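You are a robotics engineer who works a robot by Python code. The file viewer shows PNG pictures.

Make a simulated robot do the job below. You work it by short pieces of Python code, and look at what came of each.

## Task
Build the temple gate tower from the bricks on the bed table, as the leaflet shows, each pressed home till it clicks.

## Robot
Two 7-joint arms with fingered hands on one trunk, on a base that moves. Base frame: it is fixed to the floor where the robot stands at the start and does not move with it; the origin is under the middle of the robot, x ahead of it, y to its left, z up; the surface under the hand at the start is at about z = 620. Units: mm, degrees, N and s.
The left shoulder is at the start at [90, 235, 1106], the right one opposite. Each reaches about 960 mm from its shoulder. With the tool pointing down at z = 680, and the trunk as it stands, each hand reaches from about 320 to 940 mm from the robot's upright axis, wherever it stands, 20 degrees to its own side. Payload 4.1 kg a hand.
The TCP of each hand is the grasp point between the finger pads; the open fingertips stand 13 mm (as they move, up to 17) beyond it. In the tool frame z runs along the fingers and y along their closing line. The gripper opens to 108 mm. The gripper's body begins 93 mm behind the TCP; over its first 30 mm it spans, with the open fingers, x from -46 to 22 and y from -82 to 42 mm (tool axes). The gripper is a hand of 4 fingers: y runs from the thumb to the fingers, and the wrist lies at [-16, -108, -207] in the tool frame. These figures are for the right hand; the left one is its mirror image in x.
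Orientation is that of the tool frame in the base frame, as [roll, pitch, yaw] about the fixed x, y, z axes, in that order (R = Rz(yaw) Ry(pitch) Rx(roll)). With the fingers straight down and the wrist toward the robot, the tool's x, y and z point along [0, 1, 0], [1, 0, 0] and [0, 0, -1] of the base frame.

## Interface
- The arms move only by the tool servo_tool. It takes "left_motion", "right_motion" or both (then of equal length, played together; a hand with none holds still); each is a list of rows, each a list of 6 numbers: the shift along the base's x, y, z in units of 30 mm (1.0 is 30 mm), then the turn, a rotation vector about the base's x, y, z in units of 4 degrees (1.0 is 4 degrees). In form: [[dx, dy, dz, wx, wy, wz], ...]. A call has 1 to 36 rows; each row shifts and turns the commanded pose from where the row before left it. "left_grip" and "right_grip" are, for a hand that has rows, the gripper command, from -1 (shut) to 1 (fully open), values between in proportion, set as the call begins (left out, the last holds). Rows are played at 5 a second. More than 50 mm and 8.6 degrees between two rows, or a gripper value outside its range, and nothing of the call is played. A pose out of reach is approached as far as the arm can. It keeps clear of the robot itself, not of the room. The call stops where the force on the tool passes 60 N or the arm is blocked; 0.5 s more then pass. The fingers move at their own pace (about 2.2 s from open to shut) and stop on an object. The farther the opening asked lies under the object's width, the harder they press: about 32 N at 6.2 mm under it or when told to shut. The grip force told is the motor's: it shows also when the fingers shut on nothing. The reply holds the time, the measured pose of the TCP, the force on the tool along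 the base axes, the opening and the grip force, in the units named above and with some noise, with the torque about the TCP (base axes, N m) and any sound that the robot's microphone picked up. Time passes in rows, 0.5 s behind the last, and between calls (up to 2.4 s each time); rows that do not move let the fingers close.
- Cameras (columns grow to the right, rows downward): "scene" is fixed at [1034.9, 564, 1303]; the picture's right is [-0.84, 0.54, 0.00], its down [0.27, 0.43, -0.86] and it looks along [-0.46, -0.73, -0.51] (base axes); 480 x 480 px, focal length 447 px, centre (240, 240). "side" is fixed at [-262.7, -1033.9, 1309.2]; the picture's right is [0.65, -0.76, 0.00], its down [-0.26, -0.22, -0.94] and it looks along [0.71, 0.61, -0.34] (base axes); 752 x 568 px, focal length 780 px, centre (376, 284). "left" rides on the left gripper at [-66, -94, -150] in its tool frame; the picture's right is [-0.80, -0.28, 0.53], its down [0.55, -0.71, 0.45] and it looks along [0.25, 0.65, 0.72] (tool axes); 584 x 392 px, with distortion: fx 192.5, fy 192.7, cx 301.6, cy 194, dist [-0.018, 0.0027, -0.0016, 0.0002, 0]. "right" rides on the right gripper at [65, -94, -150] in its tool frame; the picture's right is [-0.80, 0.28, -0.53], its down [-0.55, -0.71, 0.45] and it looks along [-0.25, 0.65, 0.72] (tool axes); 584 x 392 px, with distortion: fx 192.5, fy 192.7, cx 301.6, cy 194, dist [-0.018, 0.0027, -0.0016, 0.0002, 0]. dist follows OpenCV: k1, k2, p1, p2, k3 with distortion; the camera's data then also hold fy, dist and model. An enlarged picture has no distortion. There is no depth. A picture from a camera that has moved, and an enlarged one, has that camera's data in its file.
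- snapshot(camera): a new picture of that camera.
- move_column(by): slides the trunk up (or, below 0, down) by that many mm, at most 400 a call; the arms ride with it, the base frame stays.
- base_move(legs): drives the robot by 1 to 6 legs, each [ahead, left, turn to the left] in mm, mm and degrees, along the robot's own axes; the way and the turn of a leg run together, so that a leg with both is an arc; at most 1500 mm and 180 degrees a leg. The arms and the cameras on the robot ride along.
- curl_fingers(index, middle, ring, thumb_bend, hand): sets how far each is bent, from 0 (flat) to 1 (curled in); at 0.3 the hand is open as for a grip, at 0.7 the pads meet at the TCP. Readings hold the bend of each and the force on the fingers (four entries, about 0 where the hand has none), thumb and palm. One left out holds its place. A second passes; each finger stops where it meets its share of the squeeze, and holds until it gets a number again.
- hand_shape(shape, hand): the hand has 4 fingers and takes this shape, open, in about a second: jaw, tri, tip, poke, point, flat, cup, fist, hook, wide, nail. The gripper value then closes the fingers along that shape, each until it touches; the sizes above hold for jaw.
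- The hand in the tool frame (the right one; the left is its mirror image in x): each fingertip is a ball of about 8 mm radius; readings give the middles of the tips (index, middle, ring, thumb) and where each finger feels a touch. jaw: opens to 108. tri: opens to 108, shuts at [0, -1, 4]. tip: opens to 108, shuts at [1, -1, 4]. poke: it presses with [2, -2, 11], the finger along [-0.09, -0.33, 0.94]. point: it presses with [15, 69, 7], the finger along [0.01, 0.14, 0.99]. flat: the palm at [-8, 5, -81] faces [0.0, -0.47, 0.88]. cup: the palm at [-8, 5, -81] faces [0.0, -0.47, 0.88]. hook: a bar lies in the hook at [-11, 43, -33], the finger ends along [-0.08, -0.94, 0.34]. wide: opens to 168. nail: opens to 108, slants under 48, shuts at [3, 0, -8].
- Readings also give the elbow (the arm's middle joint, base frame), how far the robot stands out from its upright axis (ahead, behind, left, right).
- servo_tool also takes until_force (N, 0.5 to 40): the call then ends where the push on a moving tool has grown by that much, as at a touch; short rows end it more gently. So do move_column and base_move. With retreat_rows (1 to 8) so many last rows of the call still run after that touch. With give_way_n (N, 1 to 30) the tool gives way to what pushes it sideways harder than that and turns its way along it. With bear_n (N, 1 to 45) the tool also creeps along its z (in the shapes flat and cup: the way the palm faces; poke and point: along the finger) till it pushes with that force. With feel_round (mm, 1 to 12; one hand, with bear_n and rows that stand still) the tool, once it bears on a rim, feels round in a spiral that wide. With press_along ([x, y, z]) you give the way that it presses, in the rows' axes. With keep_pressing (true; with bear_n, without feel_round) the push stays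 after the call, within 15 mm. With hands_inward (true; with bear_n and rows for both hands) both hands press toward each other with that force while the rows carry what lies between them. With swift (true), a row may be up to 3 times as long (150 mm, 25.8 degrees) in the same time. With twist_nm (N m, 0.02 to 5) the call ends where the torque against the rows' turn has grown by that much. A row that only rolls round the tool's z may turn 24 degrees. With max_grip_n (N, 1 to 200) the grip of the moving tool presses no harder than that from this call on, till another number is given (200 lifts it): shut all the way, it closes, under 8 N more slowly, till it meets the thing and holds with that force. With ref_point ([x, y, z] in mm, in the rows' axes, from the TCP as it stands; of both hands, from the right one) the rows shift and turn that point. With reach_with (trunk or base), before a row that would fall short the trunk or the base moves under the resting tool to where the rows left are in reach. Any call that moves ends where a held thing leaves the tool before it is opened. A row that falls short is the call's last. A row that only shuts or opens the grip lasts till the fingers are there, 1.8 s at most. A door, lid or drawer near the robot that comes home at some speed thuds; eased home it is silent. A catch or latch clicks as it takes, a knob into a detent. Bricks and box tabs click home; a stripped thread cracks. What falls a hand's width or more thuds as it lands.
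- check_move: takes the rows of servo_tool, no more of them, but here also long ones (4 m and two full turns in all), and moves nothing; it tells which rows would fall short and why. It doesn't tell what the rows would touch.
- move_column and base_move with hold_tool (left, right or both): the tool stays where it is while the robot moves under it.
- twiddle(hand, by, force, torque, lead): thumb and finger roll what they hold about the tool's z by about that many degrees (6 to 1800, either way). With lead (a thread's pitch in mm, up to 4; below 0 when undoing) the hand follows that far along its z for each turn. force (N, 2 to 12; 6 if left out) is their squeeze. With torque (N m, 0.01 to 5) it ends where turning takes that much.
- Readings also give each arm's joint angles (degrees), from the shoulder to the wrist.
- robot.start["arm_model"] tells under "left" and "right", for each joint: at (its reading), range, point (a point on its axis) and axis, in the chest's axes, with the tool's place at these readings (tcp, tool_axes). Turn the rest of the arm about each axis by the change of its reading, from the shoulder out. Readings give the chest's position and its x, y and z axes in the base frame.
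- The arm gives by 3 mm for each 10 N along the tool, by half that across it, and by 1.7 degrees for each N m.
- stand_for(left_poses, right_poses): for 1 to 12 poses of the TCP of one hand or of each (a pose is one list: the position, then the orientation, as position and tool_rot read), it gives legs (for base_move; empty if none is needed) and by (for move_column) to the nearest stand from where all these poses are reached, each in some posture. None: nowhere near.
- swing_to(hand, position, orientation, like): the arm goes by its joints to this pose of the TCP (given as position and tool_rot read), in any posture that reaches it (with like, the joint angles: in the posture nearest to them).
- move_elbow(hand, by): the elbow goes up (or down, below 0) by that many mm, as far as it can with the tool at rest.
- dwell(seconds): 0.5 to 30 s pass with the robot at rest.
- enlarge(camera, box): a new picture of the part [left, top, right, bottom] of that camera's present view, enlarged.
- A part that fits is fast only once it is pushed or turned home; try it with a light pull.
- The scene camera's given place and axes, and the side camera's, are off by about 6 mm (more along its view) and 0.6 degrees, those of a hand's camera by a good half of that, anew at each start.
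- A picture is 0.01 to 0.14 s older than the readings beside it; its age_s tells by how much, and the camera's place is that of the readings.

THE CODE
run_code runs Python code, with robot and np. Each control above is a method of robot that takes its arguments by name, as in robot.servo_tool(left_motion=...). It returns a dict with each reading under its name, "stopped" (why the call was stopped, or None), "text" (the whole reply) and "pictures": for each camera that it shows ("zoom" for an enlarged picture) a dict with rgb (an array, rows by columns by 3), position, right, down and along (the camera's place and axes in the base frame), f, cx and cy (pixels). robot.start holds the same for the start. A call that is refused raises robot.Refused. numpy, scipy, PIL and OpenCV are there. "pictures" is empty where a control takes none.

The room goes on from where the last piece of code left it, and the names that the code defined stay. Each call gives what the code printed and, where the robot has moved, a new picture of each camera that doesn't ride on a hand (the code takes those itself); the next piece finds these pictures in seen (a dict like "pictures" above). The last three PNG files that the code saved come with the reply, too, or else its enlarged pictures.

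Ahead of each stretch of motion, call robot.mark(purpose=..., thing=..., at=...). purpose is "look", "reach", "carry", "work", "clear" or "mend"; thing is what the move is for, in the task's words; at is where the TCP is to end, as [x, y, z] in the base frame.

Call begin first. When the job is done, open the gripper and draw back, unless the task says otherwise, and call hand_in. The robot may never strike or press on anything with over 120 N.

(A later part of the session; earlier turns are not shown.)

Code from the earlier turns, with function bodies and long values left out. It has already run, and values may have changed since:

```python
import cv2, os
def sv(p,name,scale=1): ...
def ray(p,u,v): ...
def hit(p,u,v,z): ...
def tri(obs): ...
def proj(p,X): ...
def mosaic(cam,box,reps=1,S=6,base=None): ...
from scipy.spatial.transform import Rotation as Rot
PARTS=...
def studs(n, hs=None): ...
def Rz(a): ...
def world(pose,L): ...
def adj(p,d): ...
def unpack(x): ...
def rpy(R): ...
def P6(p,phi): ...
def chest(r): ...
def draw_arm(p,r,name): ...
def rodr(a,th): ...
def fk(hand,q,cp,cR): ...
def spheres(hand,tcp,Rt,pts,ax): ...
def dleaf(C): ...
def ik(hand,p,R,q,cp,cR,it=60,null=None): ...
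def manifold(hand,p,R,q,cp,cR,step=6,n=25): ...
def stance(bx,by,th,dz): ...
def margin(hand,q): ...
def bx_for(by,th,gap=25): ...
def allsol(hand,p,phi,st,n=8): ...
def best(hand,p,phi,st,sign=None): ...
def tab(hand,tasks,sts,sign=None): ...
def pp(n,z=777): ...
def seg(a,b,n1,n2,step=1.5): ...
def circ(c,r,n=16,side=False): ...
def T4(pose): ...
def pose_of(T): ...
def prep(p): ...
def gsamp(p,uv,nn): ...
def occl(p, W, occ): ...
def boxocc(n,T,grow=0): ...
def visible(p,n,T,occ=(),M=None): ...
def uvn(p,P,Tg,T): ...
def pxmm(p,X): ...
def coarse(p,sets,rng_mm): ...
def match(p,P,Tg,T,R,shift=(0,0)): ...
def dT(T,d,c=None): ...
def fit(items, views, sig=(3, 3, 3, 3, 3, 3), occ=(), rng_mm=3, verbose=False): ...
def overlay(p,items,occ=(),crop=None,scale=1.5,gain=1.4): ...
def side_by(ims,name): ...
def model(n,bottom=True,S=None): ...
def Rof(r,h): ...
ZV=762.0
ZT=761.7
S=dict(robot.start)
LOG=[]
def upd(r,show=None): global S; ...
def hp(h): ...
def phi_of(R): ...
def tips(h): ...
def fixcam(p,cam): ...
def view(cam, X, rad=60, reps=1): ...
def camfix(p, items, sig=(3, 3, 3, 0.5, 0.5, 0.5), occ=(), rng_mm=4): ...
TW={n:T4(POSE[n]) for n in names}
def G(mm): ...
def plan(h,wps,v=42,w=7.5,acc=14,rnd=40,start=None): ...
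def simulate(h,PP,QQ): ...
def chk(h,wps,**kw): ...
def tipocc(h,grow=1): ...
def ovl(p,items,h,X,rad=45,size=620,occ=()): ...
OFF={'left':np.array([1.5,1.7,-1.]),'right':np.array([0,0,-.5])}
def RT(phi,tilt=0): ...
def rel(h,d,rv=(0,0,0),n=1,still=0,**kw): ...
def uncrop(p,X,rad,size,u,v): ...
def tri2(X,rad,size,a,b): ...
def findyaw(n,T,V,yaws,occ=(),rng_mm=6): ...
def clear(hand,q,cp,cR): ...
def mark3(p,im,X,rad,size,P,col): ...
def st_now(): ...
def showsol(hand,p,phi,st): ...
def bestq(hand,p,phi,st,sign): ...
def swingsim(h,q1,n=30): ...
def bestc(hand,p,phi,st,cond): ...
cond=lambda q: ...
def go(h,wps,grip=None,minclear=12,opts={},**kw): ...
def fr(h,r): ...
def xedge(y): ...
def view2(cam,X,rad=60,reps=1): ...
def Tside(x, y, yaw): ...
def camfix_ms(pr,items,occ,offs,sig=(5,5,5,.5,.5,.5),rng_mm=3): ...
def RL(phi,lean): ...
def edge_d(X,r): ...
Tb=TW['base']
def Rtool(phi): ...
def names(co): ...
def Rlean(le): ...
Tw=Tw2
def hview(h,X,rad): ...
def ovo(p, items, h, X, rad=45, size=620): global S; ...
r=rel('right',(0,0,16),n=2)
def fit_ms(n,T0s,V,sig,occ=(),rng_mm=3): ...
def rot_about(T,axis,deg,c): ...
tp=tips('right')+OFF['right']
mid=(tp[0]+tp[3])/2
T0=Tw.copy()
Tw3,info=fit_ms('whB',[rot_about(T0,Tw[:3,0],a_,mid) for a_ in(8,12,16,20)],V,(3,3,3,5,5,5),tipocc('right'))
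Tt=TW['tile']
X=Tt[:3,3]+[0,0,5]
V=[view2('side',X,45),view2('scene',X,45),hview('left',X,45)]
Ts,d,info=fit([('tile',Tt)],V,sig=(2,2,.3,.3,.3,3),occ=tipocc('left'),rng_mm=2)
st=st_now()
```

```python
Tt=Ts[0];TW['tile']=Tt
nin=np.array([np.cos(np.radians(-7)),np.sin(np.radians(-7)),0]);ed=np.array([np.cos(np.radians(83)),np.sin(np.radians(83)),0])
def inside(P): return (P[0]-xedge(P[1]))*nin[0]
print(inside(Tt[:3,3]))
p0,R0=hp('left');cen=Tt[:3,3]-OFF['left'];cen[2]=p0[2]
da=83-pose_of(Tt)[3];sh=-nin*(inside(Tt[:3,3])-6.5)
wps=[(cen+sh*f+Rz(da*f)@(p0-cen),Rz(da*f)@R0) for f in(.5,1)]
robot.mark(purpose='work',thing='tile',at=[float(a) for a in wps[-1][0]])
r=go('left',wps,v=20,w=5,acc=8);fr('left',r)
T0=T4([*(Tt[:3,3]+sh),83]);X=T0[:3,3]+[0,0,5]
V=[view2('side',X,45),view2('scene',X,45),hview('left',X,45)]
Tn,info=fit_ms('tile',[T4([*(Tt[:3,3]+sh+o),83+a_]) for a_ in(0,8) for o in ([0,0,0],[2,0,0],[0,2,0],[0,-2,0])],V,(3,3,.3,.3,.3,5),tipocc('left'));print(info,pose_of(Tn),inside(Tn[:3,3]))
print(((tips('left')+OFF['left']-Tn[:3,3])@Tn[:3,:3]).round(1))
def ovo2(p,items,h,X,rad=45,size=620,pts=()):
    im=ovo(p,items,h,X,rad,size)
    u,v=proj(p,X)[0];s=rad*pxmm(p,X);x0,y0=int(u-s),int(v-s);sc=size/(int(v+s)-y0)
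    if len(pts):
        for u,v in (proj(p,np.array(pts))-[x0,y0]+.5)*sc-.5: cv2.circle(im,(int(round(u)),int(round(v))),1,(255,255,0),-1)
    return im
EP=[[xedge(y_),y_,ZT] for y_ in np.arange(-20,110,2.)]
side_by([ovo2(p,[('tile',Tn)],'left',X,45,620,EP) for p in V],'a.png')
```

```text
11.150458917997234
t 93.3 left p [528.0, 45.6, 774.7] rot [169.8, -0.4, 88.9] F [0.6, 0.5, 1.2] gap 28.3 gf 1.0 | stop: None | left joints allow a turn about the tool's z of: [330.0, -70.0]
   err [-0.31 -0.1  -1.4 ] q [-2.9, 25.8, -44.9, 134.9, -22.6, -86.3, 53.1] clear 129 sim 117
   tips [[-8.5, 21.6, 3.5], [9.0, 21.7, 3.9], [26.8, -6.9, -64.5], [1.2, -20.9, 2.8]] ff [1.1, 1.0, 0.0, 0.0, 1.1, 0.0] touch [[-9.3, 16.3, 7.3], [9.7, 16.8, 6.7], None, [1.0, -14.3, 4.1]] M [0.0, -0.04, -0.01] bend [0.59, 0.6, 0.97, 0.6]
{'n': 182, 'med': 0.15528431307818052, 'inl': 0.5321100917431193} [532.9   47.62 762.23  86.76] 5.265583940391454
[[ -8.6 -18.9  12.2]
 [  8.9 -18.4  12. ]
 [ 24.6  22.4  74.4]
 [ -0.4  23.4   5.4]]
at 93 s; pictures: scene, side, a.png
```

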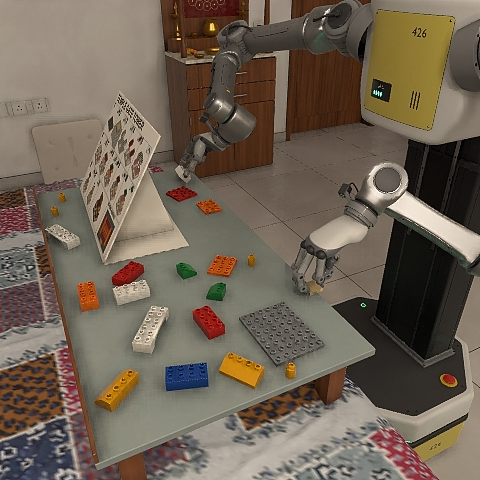

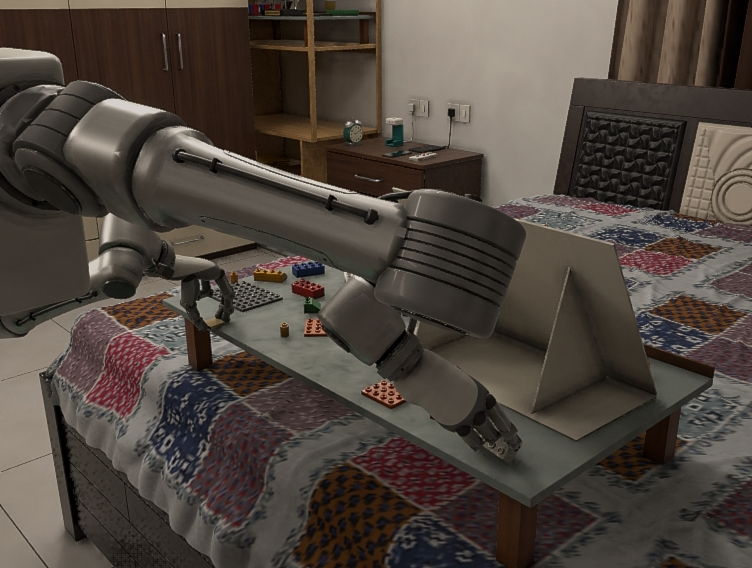

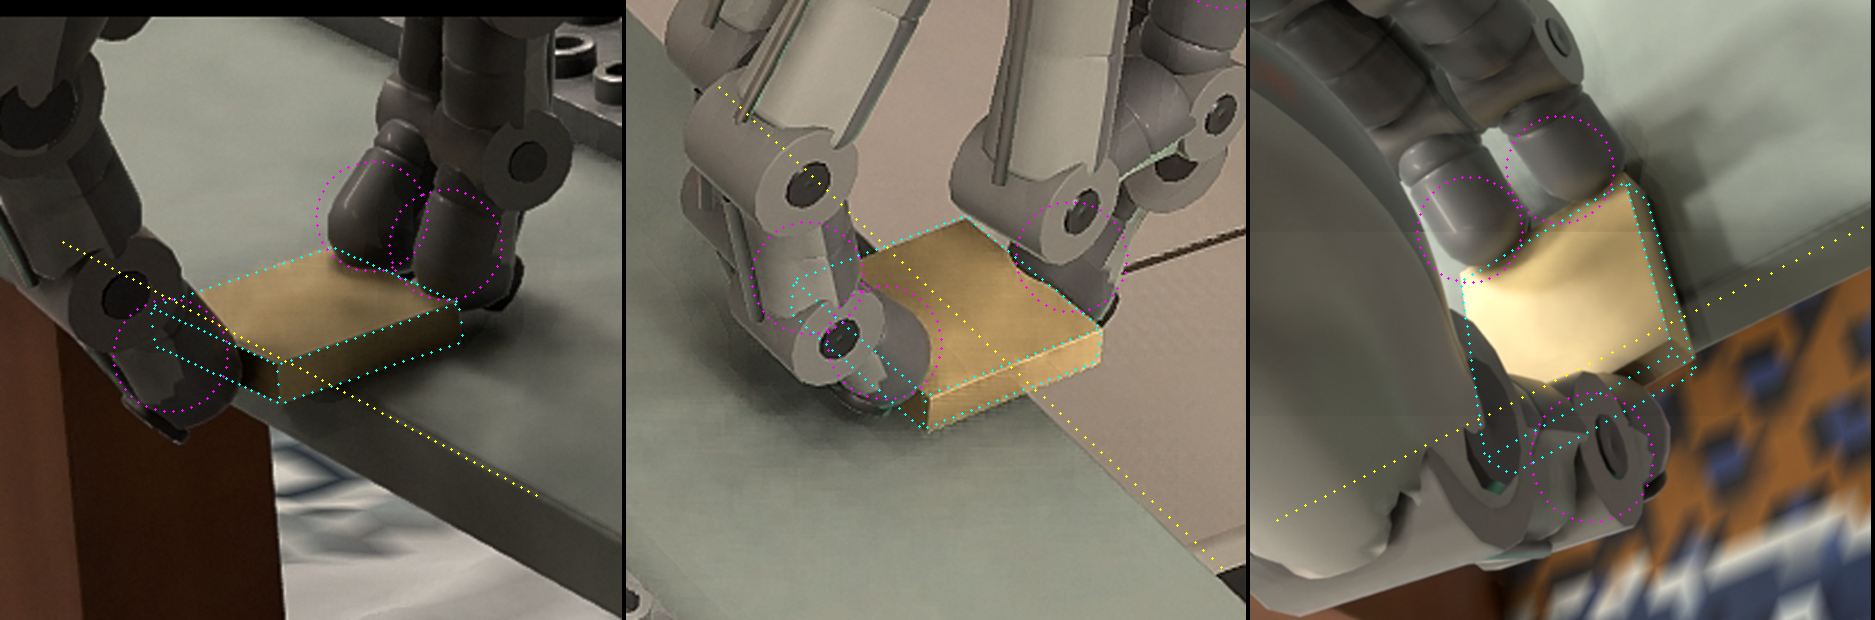

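```python
TW['tile']=Tn
robot.mark(purpose='reach',thing='tile',at=[518,46,770])
r=rel('left',(0,0,0),n=1,left_grip=G(52),max_grip_n=200);fr('left',r)
V=[view2('side',X,45),view2('scene',X,45)]
Tn,info=fit_ms('tile',[T4([*(Tn[:3,3]+o),pose_of(Tn)[3]]) for o in ([0,0,0],[2,0,0],[0,2,0],[0,-2,0])],V,(3,3,.3,.3,.3,5),tipocc('left'));print(info,pose_of(Tn),inside(Tn[:3,3]))
side_by([ovo2(p,[('tile',Tn)],'left',X,45,620,EP) for p in V],'a.png')
p0,R0=hp('left')
wps=[(p0+[0,0,22],RT(-10,8)),(np.array([518,46,805.]),RT(-90,1.5))]
chk('left',wps)
```

```text
t 94.5 left p [527.6, 45.6, 774.3] rot [169.9, -0.4, 88.9] F [0.3, 0.5, -0.2] gap 46.0 gf 0.1 | stop: stopped in row 1 (right hand): the held thing left the tool; the commanded pose is now the measured one | left joints allow a turn about the tool's z of: [330.0, -70.0] stopped in row 1 (right hand): the held thing left the tool; the commanded pose is now the measured one
   tips [[-10.4, 33.0, 4.7], [8.9, 33.0, 4.6], [26.3, -8.0, -59.4], [2.7, -32.3, 3.0]] ff [0.0, 0.1, 0.0, 0.0, 0.0, 0.0] touch None M [0.0, -0.01, 0.03] bend [0.51, 0.51, 0.95, 0.54]
{'n': 201, 'med': 0.07733796215220938, 'inl': 0.8564593301435407} [532.68  48.75 762.09  87.06] 4.91995172440707
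15 rows {'clear': 126, 'margin': 2, 'ok': False, 'other': 349, 'q': array([ 28.,  65., -49., 135.,  73., -54., -18.])}
every row is in reach
left fingertips at the last pose, as now bent (base frame): [[508.0, 12.0, 801.0], [527.0, 12.0, 801.0], [545.0, 54.0, 864.0], [521.0, 79.0, 801.0]]
at 95 s; pictures: scene, side, a.png
```

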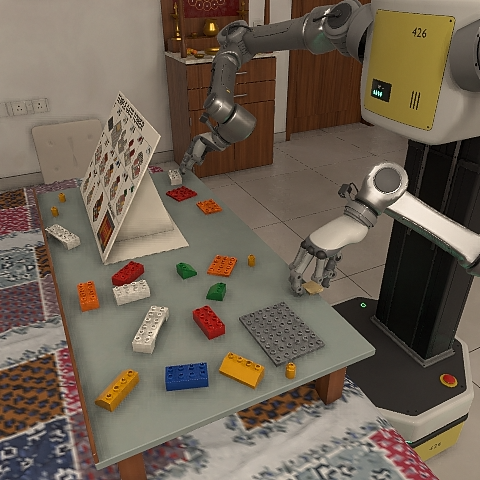

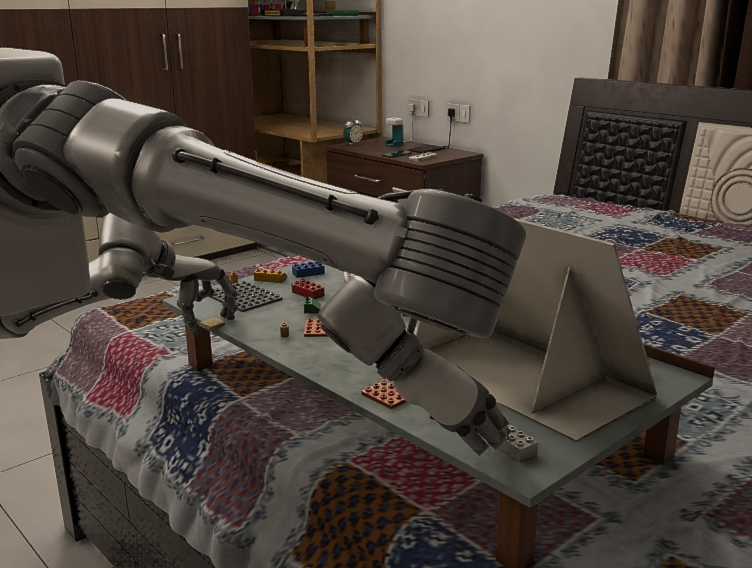

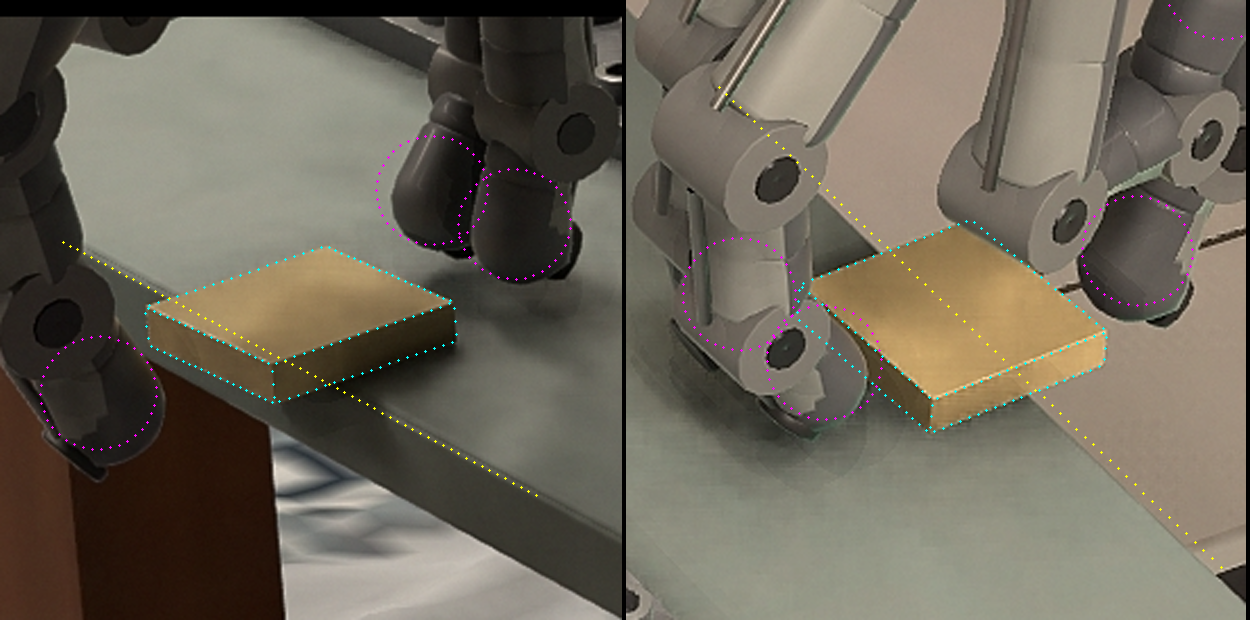

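```python
TW['tile']=Tn
for L in LOG[-5:]:
    print(L['t'],L['right_position'],L['right_finger_gap'],L['right_grip_force'],L['right_fingertips'][0],L['right_fingertips'][3],L['right_finger forces'],L.get('right_touch'),L['right_bend'])
print(LOG[-1]['text'])
X=np.array([520,-585,772.])
V=[view2('side',X,55),view2('scene',X,55),hview('right',X,55)]
Tw,info=fit_ms('whB',[T4([x_,y_,ZV,a_]) for x_ in(512,518,524,530) for y_ in(-588,-580,-572) for a_ in(70,80)],V[:2],(5,5,.3,.3,.3,6),tipocc('right'),4);print(info,pose_of(Tw))
side_by([ovo(p,[('whB',Tw)],'right',X,55,620) for p in V],'a.png')
```

```text
89.8 [493.8, -579.0, 784.4] 58.7 0.0 [0.1, 35.3, 4.5] [-4.0, -38.8, 3.1] [0.0, 0.0, 0.0, 0.1, 0.0, 0.0] None [0.49, 0.93, 0.95, 0.46]
90.3 [494.0, -578.7, 784.3] 58.2 4.8 [0.1, 33.1, 3.8] [-4.0, -38.8, 3.1] [0.3, 0.0, 0.0, 0.0, 0.3, 0.0] [[0.3, 29.0, 4.0], None, None, [-4.0, -33.9, 3.1]] [0.51, 0.93, 0.95, 0.47]
91.2 [494.1, -579.4, 799.6] 53.0 7.9 [-0.3, 31.0, 3.9] [-4.0, -38.1, 3.2] [5.2, 0.1, 0.1, 0.0, 5.2, 0.0] [[-0.1, 27.2, 4.0], None, None, [-4.5, -34.7, 3.3]] [0.52, 0.98, 1.0, 0.48]
93.3 [494.3, -579.5, 799.9] 52.2 8.1 [0.6, 30.3, 4.1] [-4.0, -38.1, 3.2] [7.4, 0.0, 0.1, 0.1, 7.2, 0.0] [[0.1, 29.1, 4.3], None, None, [-4.2, -34.9, 3.1]] [0.53, 1.0, 1.0, 0.49]
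94.5 [494.3, -579.2, 800.0] 24.1 0.0 [0.3, 17.8, 4.9] [-1.3, -22.6, 3.4] [0.0, 0.1, 0.0, 0.0, 0.0, 0.0] None [0.61, 0.93, 0.95, 0.59]
t: 94.5
left_position: [527.6, 45.6, 774.3]
left_tool_rot: [169.9, -0.4, 88.9]
left_ft_force: [0.3, 0.5, -0.2]
left_mean force: [-0.07, -0.2, 1.43]
left_moment: [0.0, -0.01, 0.03]
left_finger_gap: 46.0
left_grip_force: 0.1
left_shape: tri
left_bend: [0.51, 0.51, 0.95, 0.54]
left_finger forces: [0.0, 0.1, 0.0, 0.0, 0.0, 0.0]
left_fingertips: [[-10.4, 33.0, 4.7], [8.9, 33.0, 4.6], [26.3, -8.0, -59.4], [2.7, -32.3, 3.0]]
left_joint angles: [-3.0, 25.8, -45.0, 134.9, -22.7, -86.3, 53.1]
left_elbow: [186.3, 302.9, 820.4]
right_position: [494.3, -579.2, 800.0]
right_tool_rot: [-176.4, -40.0, -19.6]
right_ft_force: [0.3, -0.5, -0.9]
right_mean force: [-0.05, 0.18, 0.82]
right_moment: [-0.01, 0.02, -0.01]
right_finger_gap: 24.1
right_grip_force: 0.0
right_shape: tip
right_bend: [0.61, 0.93, 0.95, 0.59]
right_finger forces: [0.0, 0.1, 0.0, 0.0, 0.0, 0.0]
right_fingertips: [[0.3, 17.8, 4.9], [-8.2, -4.3, -51.6], [-27.2, -8.3, -59.7], [-1.3, -22.6, 3.4]]
right_joint angles: [37.6, 76.8, -65.8, 126.5, -157.5, 98.6, 0.0]
right_elbow: [226.3, -689.3, 1112.8]
left joints allow a turn about the tool's z of: [330.0, -70.0]
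trunk travel left (down, up): [-681.0, 259.0]
robot x, y, heading: [69.7, -76.5, -6.8]
stands out: [501.0, 289.0, 465.0, 662.0]
chest position: [73.0, -77.2, 1173.3]
chest axes: [[0.9927, -0.1204, -0.0023], [0.1204, 0.9927, 0.001], [0.0021, -0.0013, 1.0]]
stopped in row 1 (right hand): the held thing left the tool; the commanded pose is now the measured one
{'n': 696, 'med': 0.09151372557791627, 'inl': 0.7108108108108108} [ 523.47 -584.41  762.09   74.87]
at 95 s; pictures: a.png
```

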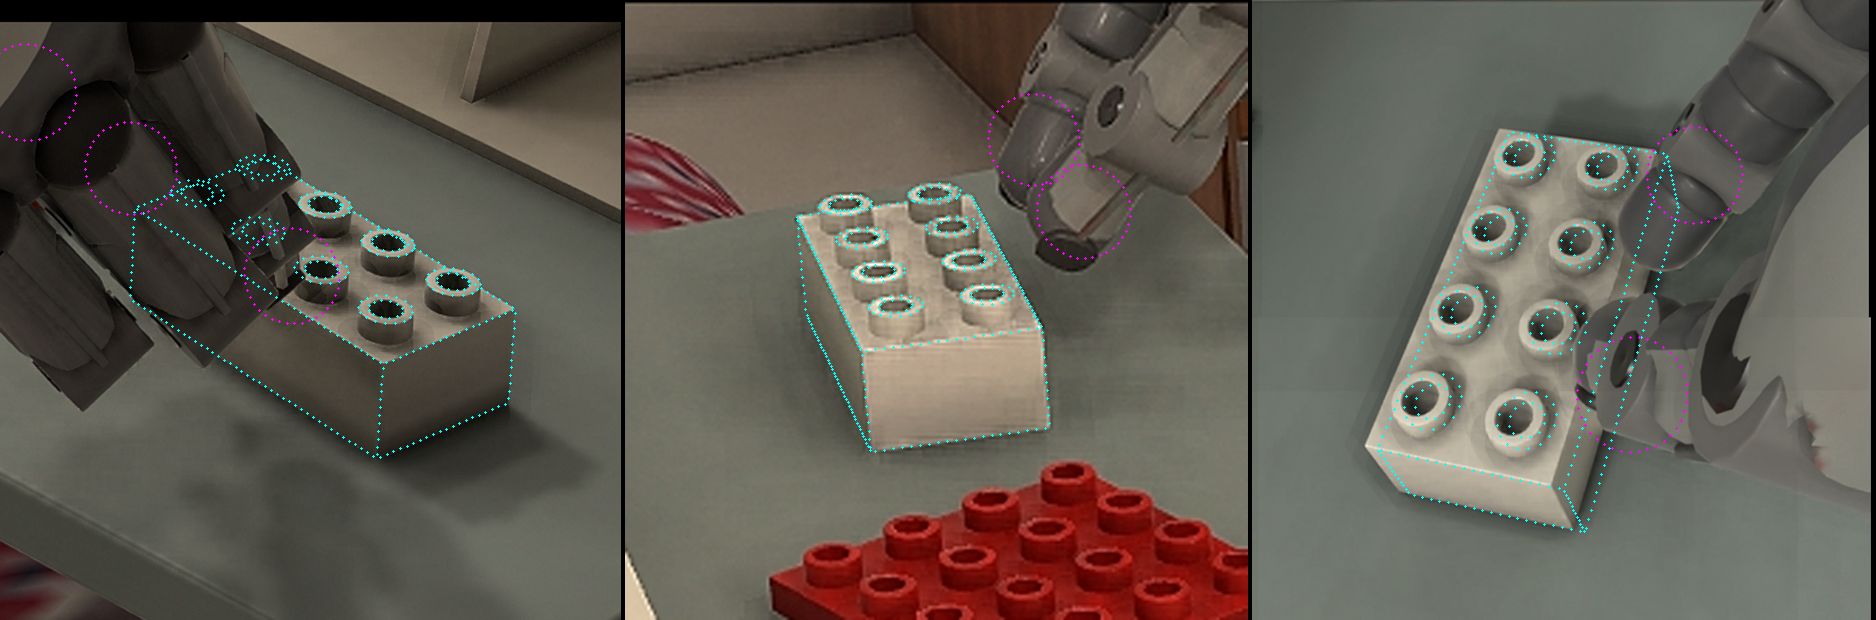

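```python
TW['whB']=Tw
def plan_n(h,wps,n,**kw):
    v=kw.pop('v',42);w=kw.pop('w',7.5);acc=kw.pop('acc',14);f=1.
    while True:
        o=plan(h,wps,v=v*f,w=w*f,acc=acc*f,**kw)
        if len(o[0])>=n or f<.15: break
        prev=o;f*=.96
    if len(o[0])>n: o=prev
    rows,PP,QQ=o;k=n-len(rows)
    if k>0: rows=np.vstack([rows,np.zeros((k,6))]);PP=np.vstack([PP,[PP[-1]]*k]);QQ=np.concatenate([QQ,[QQ[-1]]*k])
    return rows,PP,QQ
def simq(h,PP,QQ):
    cp,cR=chest(S);q=np.array(S[h+'_joint angles']);out=[]
    for p_,R_ in zip(PP,QQ):
        q,ok=ik(h,p_,R_,q,cp,cR);out.append((q,ok,clear(h,q,cp,cR),spheres(h,*fk(h,q,cp,cR))))
    return out
def go2(wl,wr,gl=None,gr=None,dry=False,minclear=12,opts={},kl={},kr={}):
    n=max(len(plan('left',wl,**kl)[0]),len(plan('right',wr,**kr)[0]))
    A=plan_n('left',wl,n,**dict(kl));B=plan_n('right',wr,n,**dict(kr))
    sa=simq('left',*A[1:]);sb=simq('right',*B[1:])
    oth=min((np.linalg.norm(a[3][0][:,None]-b[3][0][None],axis=2)-a[3][1][:,None]-b[3][1][None]).min() for a,b in zip(sa,sb))
    inf=[(h,round(min(s[2] for s in ss)),all(s[1] for s in ss),round(min(margin(h,s[0]) for s in ss)),ss[-1][0].round().tolist()) for h,ss in(('left',sa),('right',sb))]
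    print(n,'rows',inf,'other',round(oth))
    c=robot.check_move(left_motion=A[0][:36].tolist(),right_motion=B[0][:36].tolist())['text']
    if dry: print(c[:300]);return
    if min(inf[0][1],inf[1][1])<minclear or oth<20 or not c.startswith('every row'): raise Exception('refused '+c)
    for i in range(0,n,36):
        a=dict(left_motion=A[0][i:i+36].tolist(),right_motion=B[0][i:i+36].tolist(),**opts)
        if gl is not None: a['left_grip']=G(gl)
        if gr is not None: a['right_grip']=G(gr)
        r=upd(robot.servo_tool(**a),'left');upd(r,'right')
        if r['stopped']: break
    print('   err',(A[1][-1]-hp('left')[0]).round(1),(B[1][-1]-hp('right')[0]).round(1),S['left_joint angles'],S['right_joint angles'])
    return r
pl,Rl=hp('left');pr_,Rr=hp('right')
wl=[(pl+[0,0,22],RT(-5,8)),(np.array([565,46,815.]),RT(-45,3)),(np.array([522,48,812.]),RT(-90,1.5))]
phB=pose_of(Tw)[3]-90
Rg=RT(phB,2);Pg=Tw[:3,3]+[0,0,11.5]-Rg@np.array([-1.2,0,3.6])-OFF['right'];print(Pg,phB)
wr=[(pr_+[3,0,18],RL(-100,32)),(Pg+[0,0,42],RT(phB-8,2)),(Pg+[0,0,24],Rg)]
go2(wl,wr,dry=True)
```

```text
[ 522.07 -584.52  777.78] -15.129085317449722
17 rows [('left', 126, True, 4, [23.0, 61.0, -41.0, 135.0, 74.0, -61.0, -21.0]), ('right', 79, True, 7, [54.0, 93.0, -83.0, 113.0, -141.0, 36.0, -105.0])] other 350
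every row is in reach
left fingertips at the last pose, as now bent (base frame): [[512.0, 14.0, 807.0], [531.0, 14.0, 808.0], [549.0, 57.0, 871.0], [525.0, 81.0, 807.0]]
right fingertips at the last pose, as now bent (base frame): [[529.0, -585.0, 796.0], [514.0, -592.0, 852.0], [505.0, -609.0, 861
at 95 s; pictures: scene, side
```

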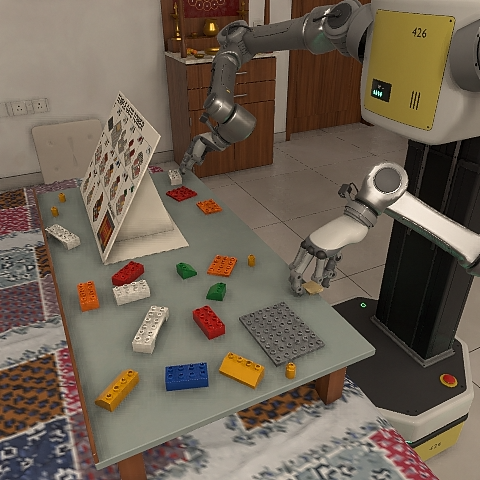

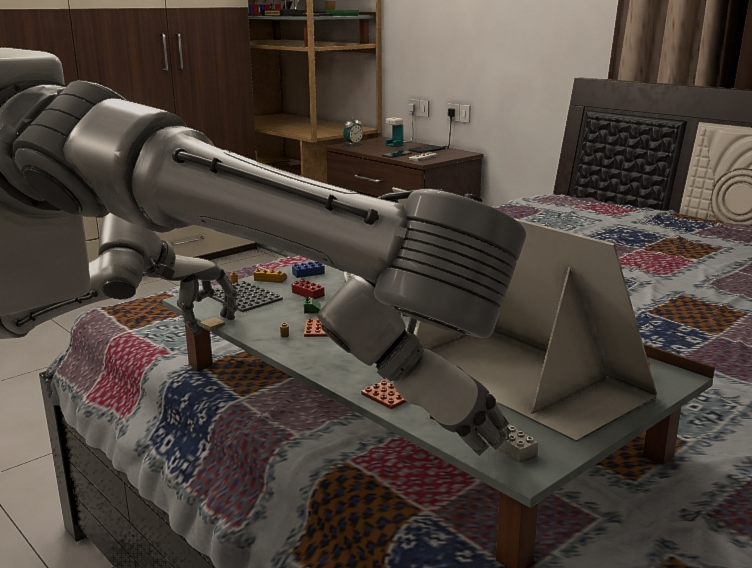

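```python
robot.mark(purpose='reach',thing='white 2x4 brick',at=[float(a) for a in Pg])
r=upd(robot.hand_shape(shape='tri',hand='right'),'right')
wl=[(pl+[0,0,28],RT(-5,8)),(np.array([565,46,818.]),RT(-45,3)),(np.array([522,48,812.]),RT(-90,1.5))]
wr=[(pr_+[3,0,18],RL(-100,32)),(Pg+[0,0,42],RT(phB-8,2)),(Pg+[0,0,24],Rg),(Pg,Rg)]
r=go2(wl,wr,gr=50);fr('right',r)
print(((tips('right')+OFF['right']-Tw[:3,3])@Tw[:3,:3]).round(1))
X=Tw[:3,3]+[0,0,12]
V=[view2('side',X,55),view2('scene',X,55),hview('right',X,55)]
side_by([ovo(p,[('whB',Tw)],'right',X,50,620) for p in V],'a.png')
```

```text
t 96.1 right p [494.3, -579.3, 800.0] rot [-176.4, -40.0, -19.6] F [0.7, 0.1, 0.4] gap 102.5 gf 0.1 | stop: None | 
17 rows [('left', 126, True, 3, [23.0, 61.0, -40.0, 135.0, 74.0, -61.0, -21.0]), ('right', 74, True, 7, [52.0, 90.0, -83.0, 112.0, -145.0, 36.0, -102.0])] other 350
t 100.0 left p [521.4, 49.2, 812.7] rot [178.5, 0.1, -0.2] F [-0.3, 0.1, 0.2] gap 50.2 gf 0.0 | stop: None | left joints allow a turn about the tool's z of: [230.0, -130.0] right joints allow a turn about the tool's z of: [330.0, -20.0]
t 100.0 right p [520.5, -583.9, 778.1] rot [178.3, 0.2, 74.7] F [-1.1, -0.6, 4.0] gap 50.3 gf 0.2 | stop: None | left joints allow a turn about the tool's z of: [230.0, -130.0] right joints allow a turn about the tool's z of: [330.0, -20.0]
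   err [ 0.6 -1.2 -0.7] [ 1.6 -0.6 -0.3] [22.4, 61.1, -40.5, 135.5, 73.4, -60.7, -20.6] [50.5, 90.4, -81.6, 112.6, -145.2, 36.8, -101.7]
   tips [[8.6, 32.1, 3.6], [-9.6, 33.7, 3.9], [-27.7, -8.1, -58.9], [-2.5, -33.0, 3.9]] ff [0.1, 0.0, 0.0, 0.0, 0.0, 0.0] touch None M [0.0, 0.12, 0.01] bend [0.52, 0.52, 0.95, 0.51]
[[  9.9 -30.4  12.8]
 [ -8.3 -32.   12.6]
 [-26.1  11.8  74.1]
 [ -1.   34.7  10.5]]
at 100 s; pictures: scene, side, a.png
```

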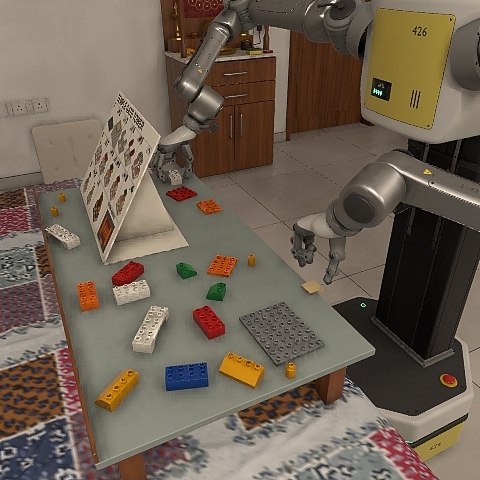

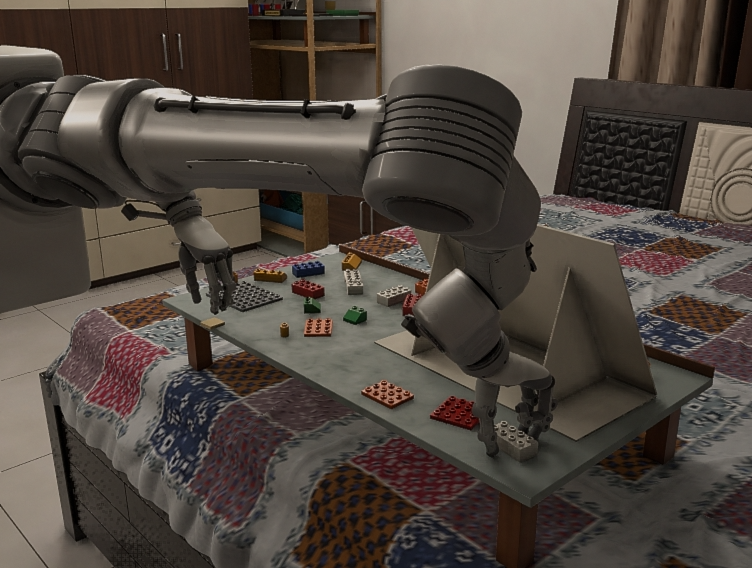

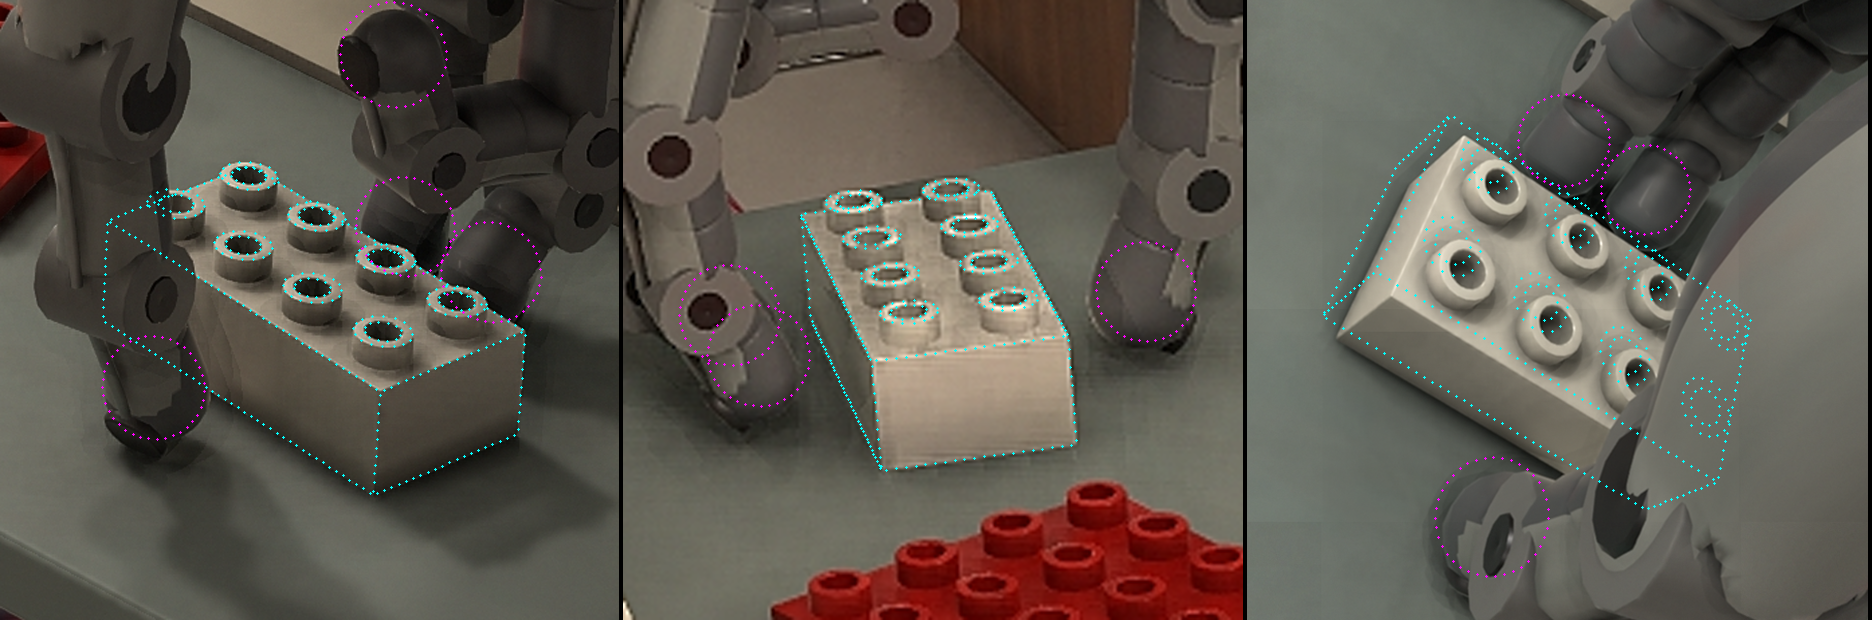

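```python
r=rel('right',(0.8,0,2.2),n=1,still=2,right_grip=G(29),max_grip_n=2);fr('right',r)
print(((tips('right')+OFF['right']-Tw[:3,3])@Tw[:3,:3]).round(1))
r=upd(robot.dwell(seconds=0.5),'right');fr('right',r)
print(((tips('right')+OFF['right']-Tw[:3,3])@Tw[:3,:3]).round(1))
V=[view2('side',X,50),view2('scene',X,50)]
Ts,d,info=fit([('whB',Tw)],V,sig=(3,3,2,3,3,4),occ=tipocc('right'),rng_mm=3);print(d.round(2),info);Tw3=Ts[0]
side_by([ovo(p,[('whB',Tw3)],'right',X,45,800) for p in V],'a.png')
```

```text
t 101.0 right p [522.7, -584.4, 779.3] rot [178.3, 0.2, 74.7] F [-0.7, -0.2, -0.1] gap 31.8 gf 0.1 | stop: None | right joints allow a turn about the tool's z of: [330.0, -20.0]
   tips [[8.5, 21.9, 4.7], [-9.6, 21.2, 3.2], [-27.7, -8.1, -58.9], [-1.5, -24.4, 2.1]] ff [0.1, 0.0, 0.1, 0.0, 0.0, 0.0] touch None M [-0.02, 0.01, -0.03] bend [0.59, 0.59, 0.95, 0.58]
[[  9.9 -22.5  12.6]
 [ -8.2 -21.7  14.1]
 [-26.    9.6  75.3]
 [  0.   23.9  13.8]]
t 101.5 right p [521.4, -584.3, 779.3] rot [178.1, 0.2, 74.6] F [0.5, 0.4, 3.2] gap 29.4 gf 1.2 | stop: None | 
   tips [[8.5, 21.9, 4.7], [-9.6, 21.2, 3.2], [-27.0, -8.3, -61.9], [-0.9, -22.5, 3.2]] ff [0.1, 0.0, 0.0, 0.0, 0.0, 0.0] touch None M [0.01, -0.02, -0.03] bend [0.59, 0.6, 0.96, 0.59]
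[[  9.6 -21.2  12.6]
 [ -8.5 -20.4  14.2]
 [-25.5  11.4  78.3]
 [  0.4  23.2  12.6]]
[-0.72  0.1   0.01 -0.11 -0.2   0.1 ] {'n': 628, 'med': 0.09800485480807111, 'inl': 0.7661538461538462}
at 101 s; pictures: scene, side, a.png
```

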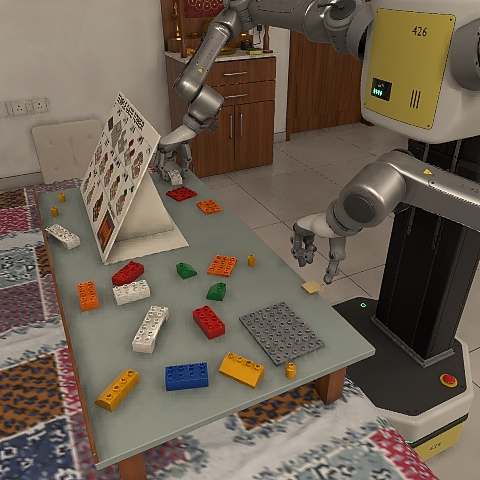

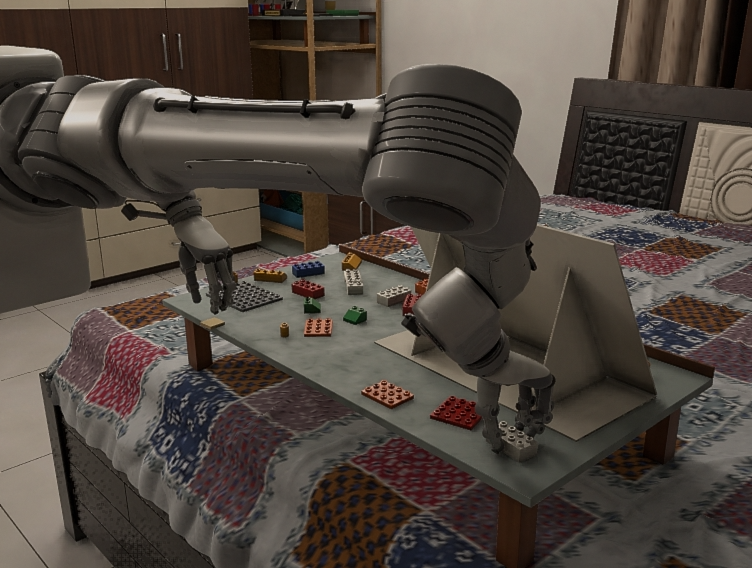

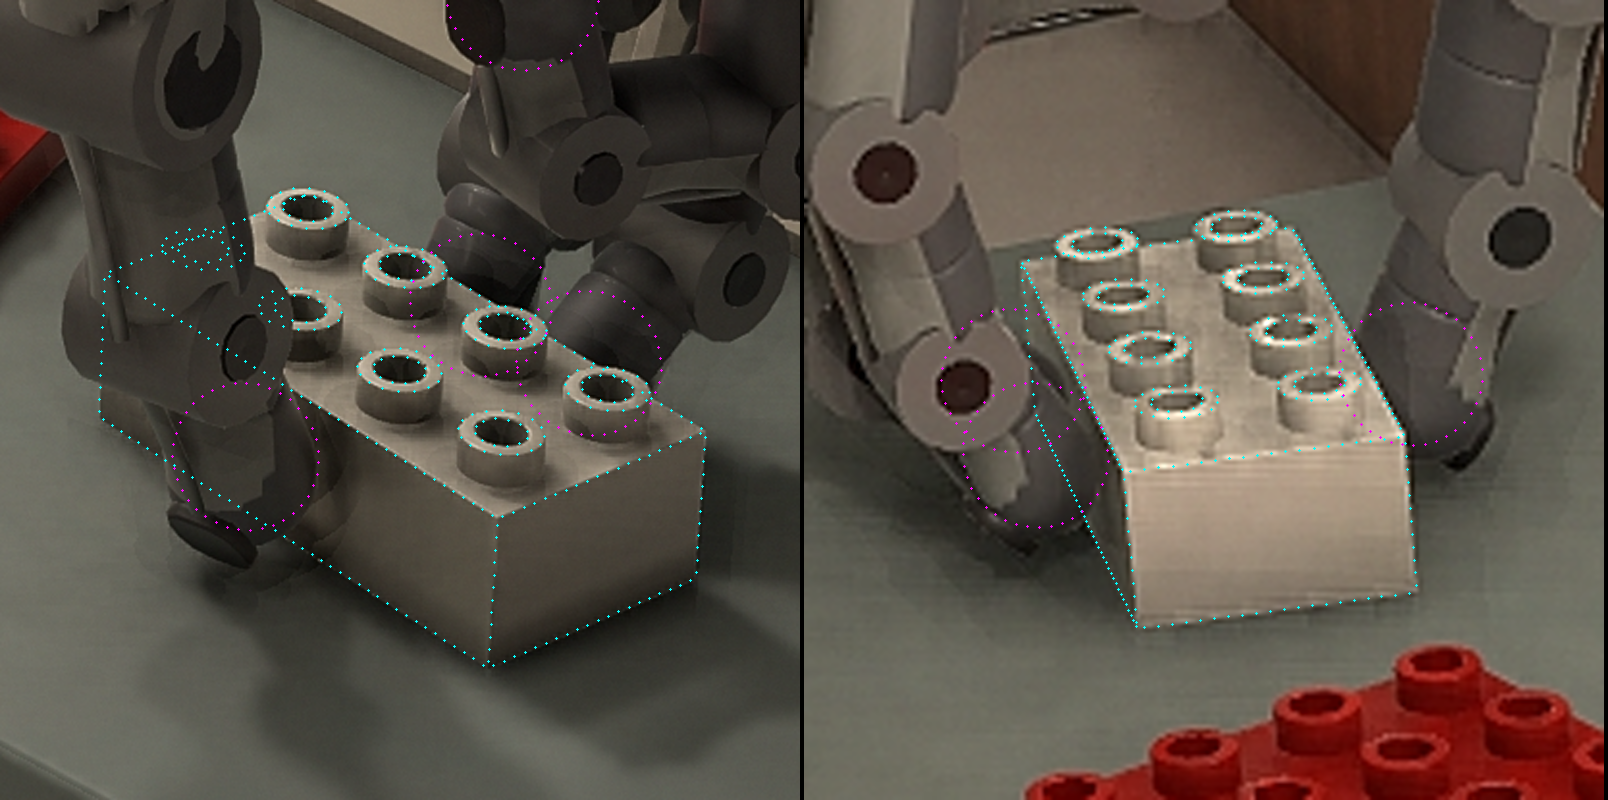

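```python
def inhand(h,T):
    p,R=hp(h);H=np.eye(4);H[:3,:3]=R;H[:3,3]=p+OFF[h];return np.linalg.inv(H)@T
def meas(n,T0,h=None,cams=('side','scene'),rad=48,sig=(3,3,3,4,4,4),rng_mm=3,offs=((0,0,0),),occ=(),show=True,size=620,extra=()):
    X=T0[:3,3]+T0[:3,2]*PARTS[n][2]*.6;Vs=[]
    for c_ in cams: Vs.append(view2(c_,X,rad) if c_ in('side','scene') else hview(c_,X,rad))
    oc=list(occ)+(tipocc(h) if h else [])
    T0s=[]
    for o in offs:
        U=T0.copy();U[:3,3]+=o;T0s.append(U)
    U,info=fit_ms(n,T0s,[p for p in Vs if p['cam'] in('side','scene')],sig,oc,rng_mm)
    e=Rot.from_matrix(U[:3,:3]).as_euler('xyz',degrees=True)
    print('  ',n,'at',U[:3,3].round(2),'rpy',e.round(1),'inl %.2f n %d'%(info['inl'],info['n']))
    if h: print('   tips in part',((tips(h)+OFF[h]-U[:3,3])@U[:3,:3])[[0,1,3]].round(1).tolist())
    if show: side_by([ovo(p,[(n,U)]+list(extra),h,X,rad,size) if h else ovl(p,[(n,U)]+list(extra),None,X,rad,size) for p in Vs],'a.png')
    global LV_;LV_=Vs
    return U
robot.mark(purpose='carry',thing='white 2x4 brick',at=[522,-584,788])
r=rel('right',(0,0,9),n=2);fr('right',r)
T0=Tw3.copy();T0[2,3]+=8
Tw4=meas('whB',T0,'right',offs=((0,0,0),(0,0,-4),(0,0,-8)),show=False)
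robot.mark(purpose='reach',thing='tile',at=[520,48,770])
r=upd(robot.hand_shape(shape='tip',hand='left'),'left');upd(r,'right');fr('right',r);fr('left',r)
Tw5=meas('whB',Tw4,'right',offs=((0,0,0),(0,0,-4)))
```

```text
t 102.4 right p [522.3, -584.9, 790.1] rot [178.1, 0.3, 74.6] F [-0.1, 0.1, 7.1] gap 28.0 gf 0.6 | stop: None | right joints allow a turn about the tool's z of: [330.0, -20.0]
   tips [[8.8, 20.7, 4.0], [-9.6, 21.2, 3.2], [-26.6, -6.9, -63.7], [-0.6, -21.8, 3.6]] ff [0.1, 0.0, 0.1, 0.1, 0.0, 0.0] touch None M [0.01, -0.02, 0.03] bend [0.6, 0.6, 0.97, 0.59]
   whB at [ 523.41 -585.32  762.08] rpy [-0.1  0.  77.1] inl 0.76 n 637
   tips in part [[9.6, -21.3, 24.0], [-8.8, -21.0, 24.9], [2.1, 21.5, 23.1]]
t 103.3 left p [521.6, 49.2, 812.9] rot [178.4, 0.2, 0.0] F [0.8, 0.7, 0.4] gap 103.7 gf 0.0 | stop: None | 
t 103.3 right p [521.2, -583.4, 789.0] rot [178.1, 0.3, 74.6] F [-0.1, 0.0, 6.0] gap 28.5 gf 0.9 | stop: None | 
   tips [[8.8, 20.7, 4.0], [-9.6, 21.2, 3.2], [-27.1, -7.3, -61.5], [-1.2, -22.9, 3.2]] ff [0.1, 0.0, 0.0, 0.0, 0.0, 0.0] touch None M [0.01, -0.06, 0.0] bend [0.6, 0.6, 0.96, 0.59]
   tips [[1.1, 60.1, 3.6], [10.2, -4.4, -47.9], [26.3, -8.0, -59.4], [6.7, -61.4, 2.1]] ff [0.0, 0.0, 0.1, 0.0, 0.0, 0.0] touch None M [-0.02, -0.03, -0.02] bend [0.31, 0.92, 0.95, 0.31]
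   whB at [ 523.42 -585.32  762.08] rpy [-0.1  0.1 77.1] inl 0.75 n 619
   tips in part [[10.8, -19.9, 22.9], [-7.6, -19.6, 23.8], [2.8, 24.1, 22.4]]
at 103 s; pictures: scene, side, a.png
```

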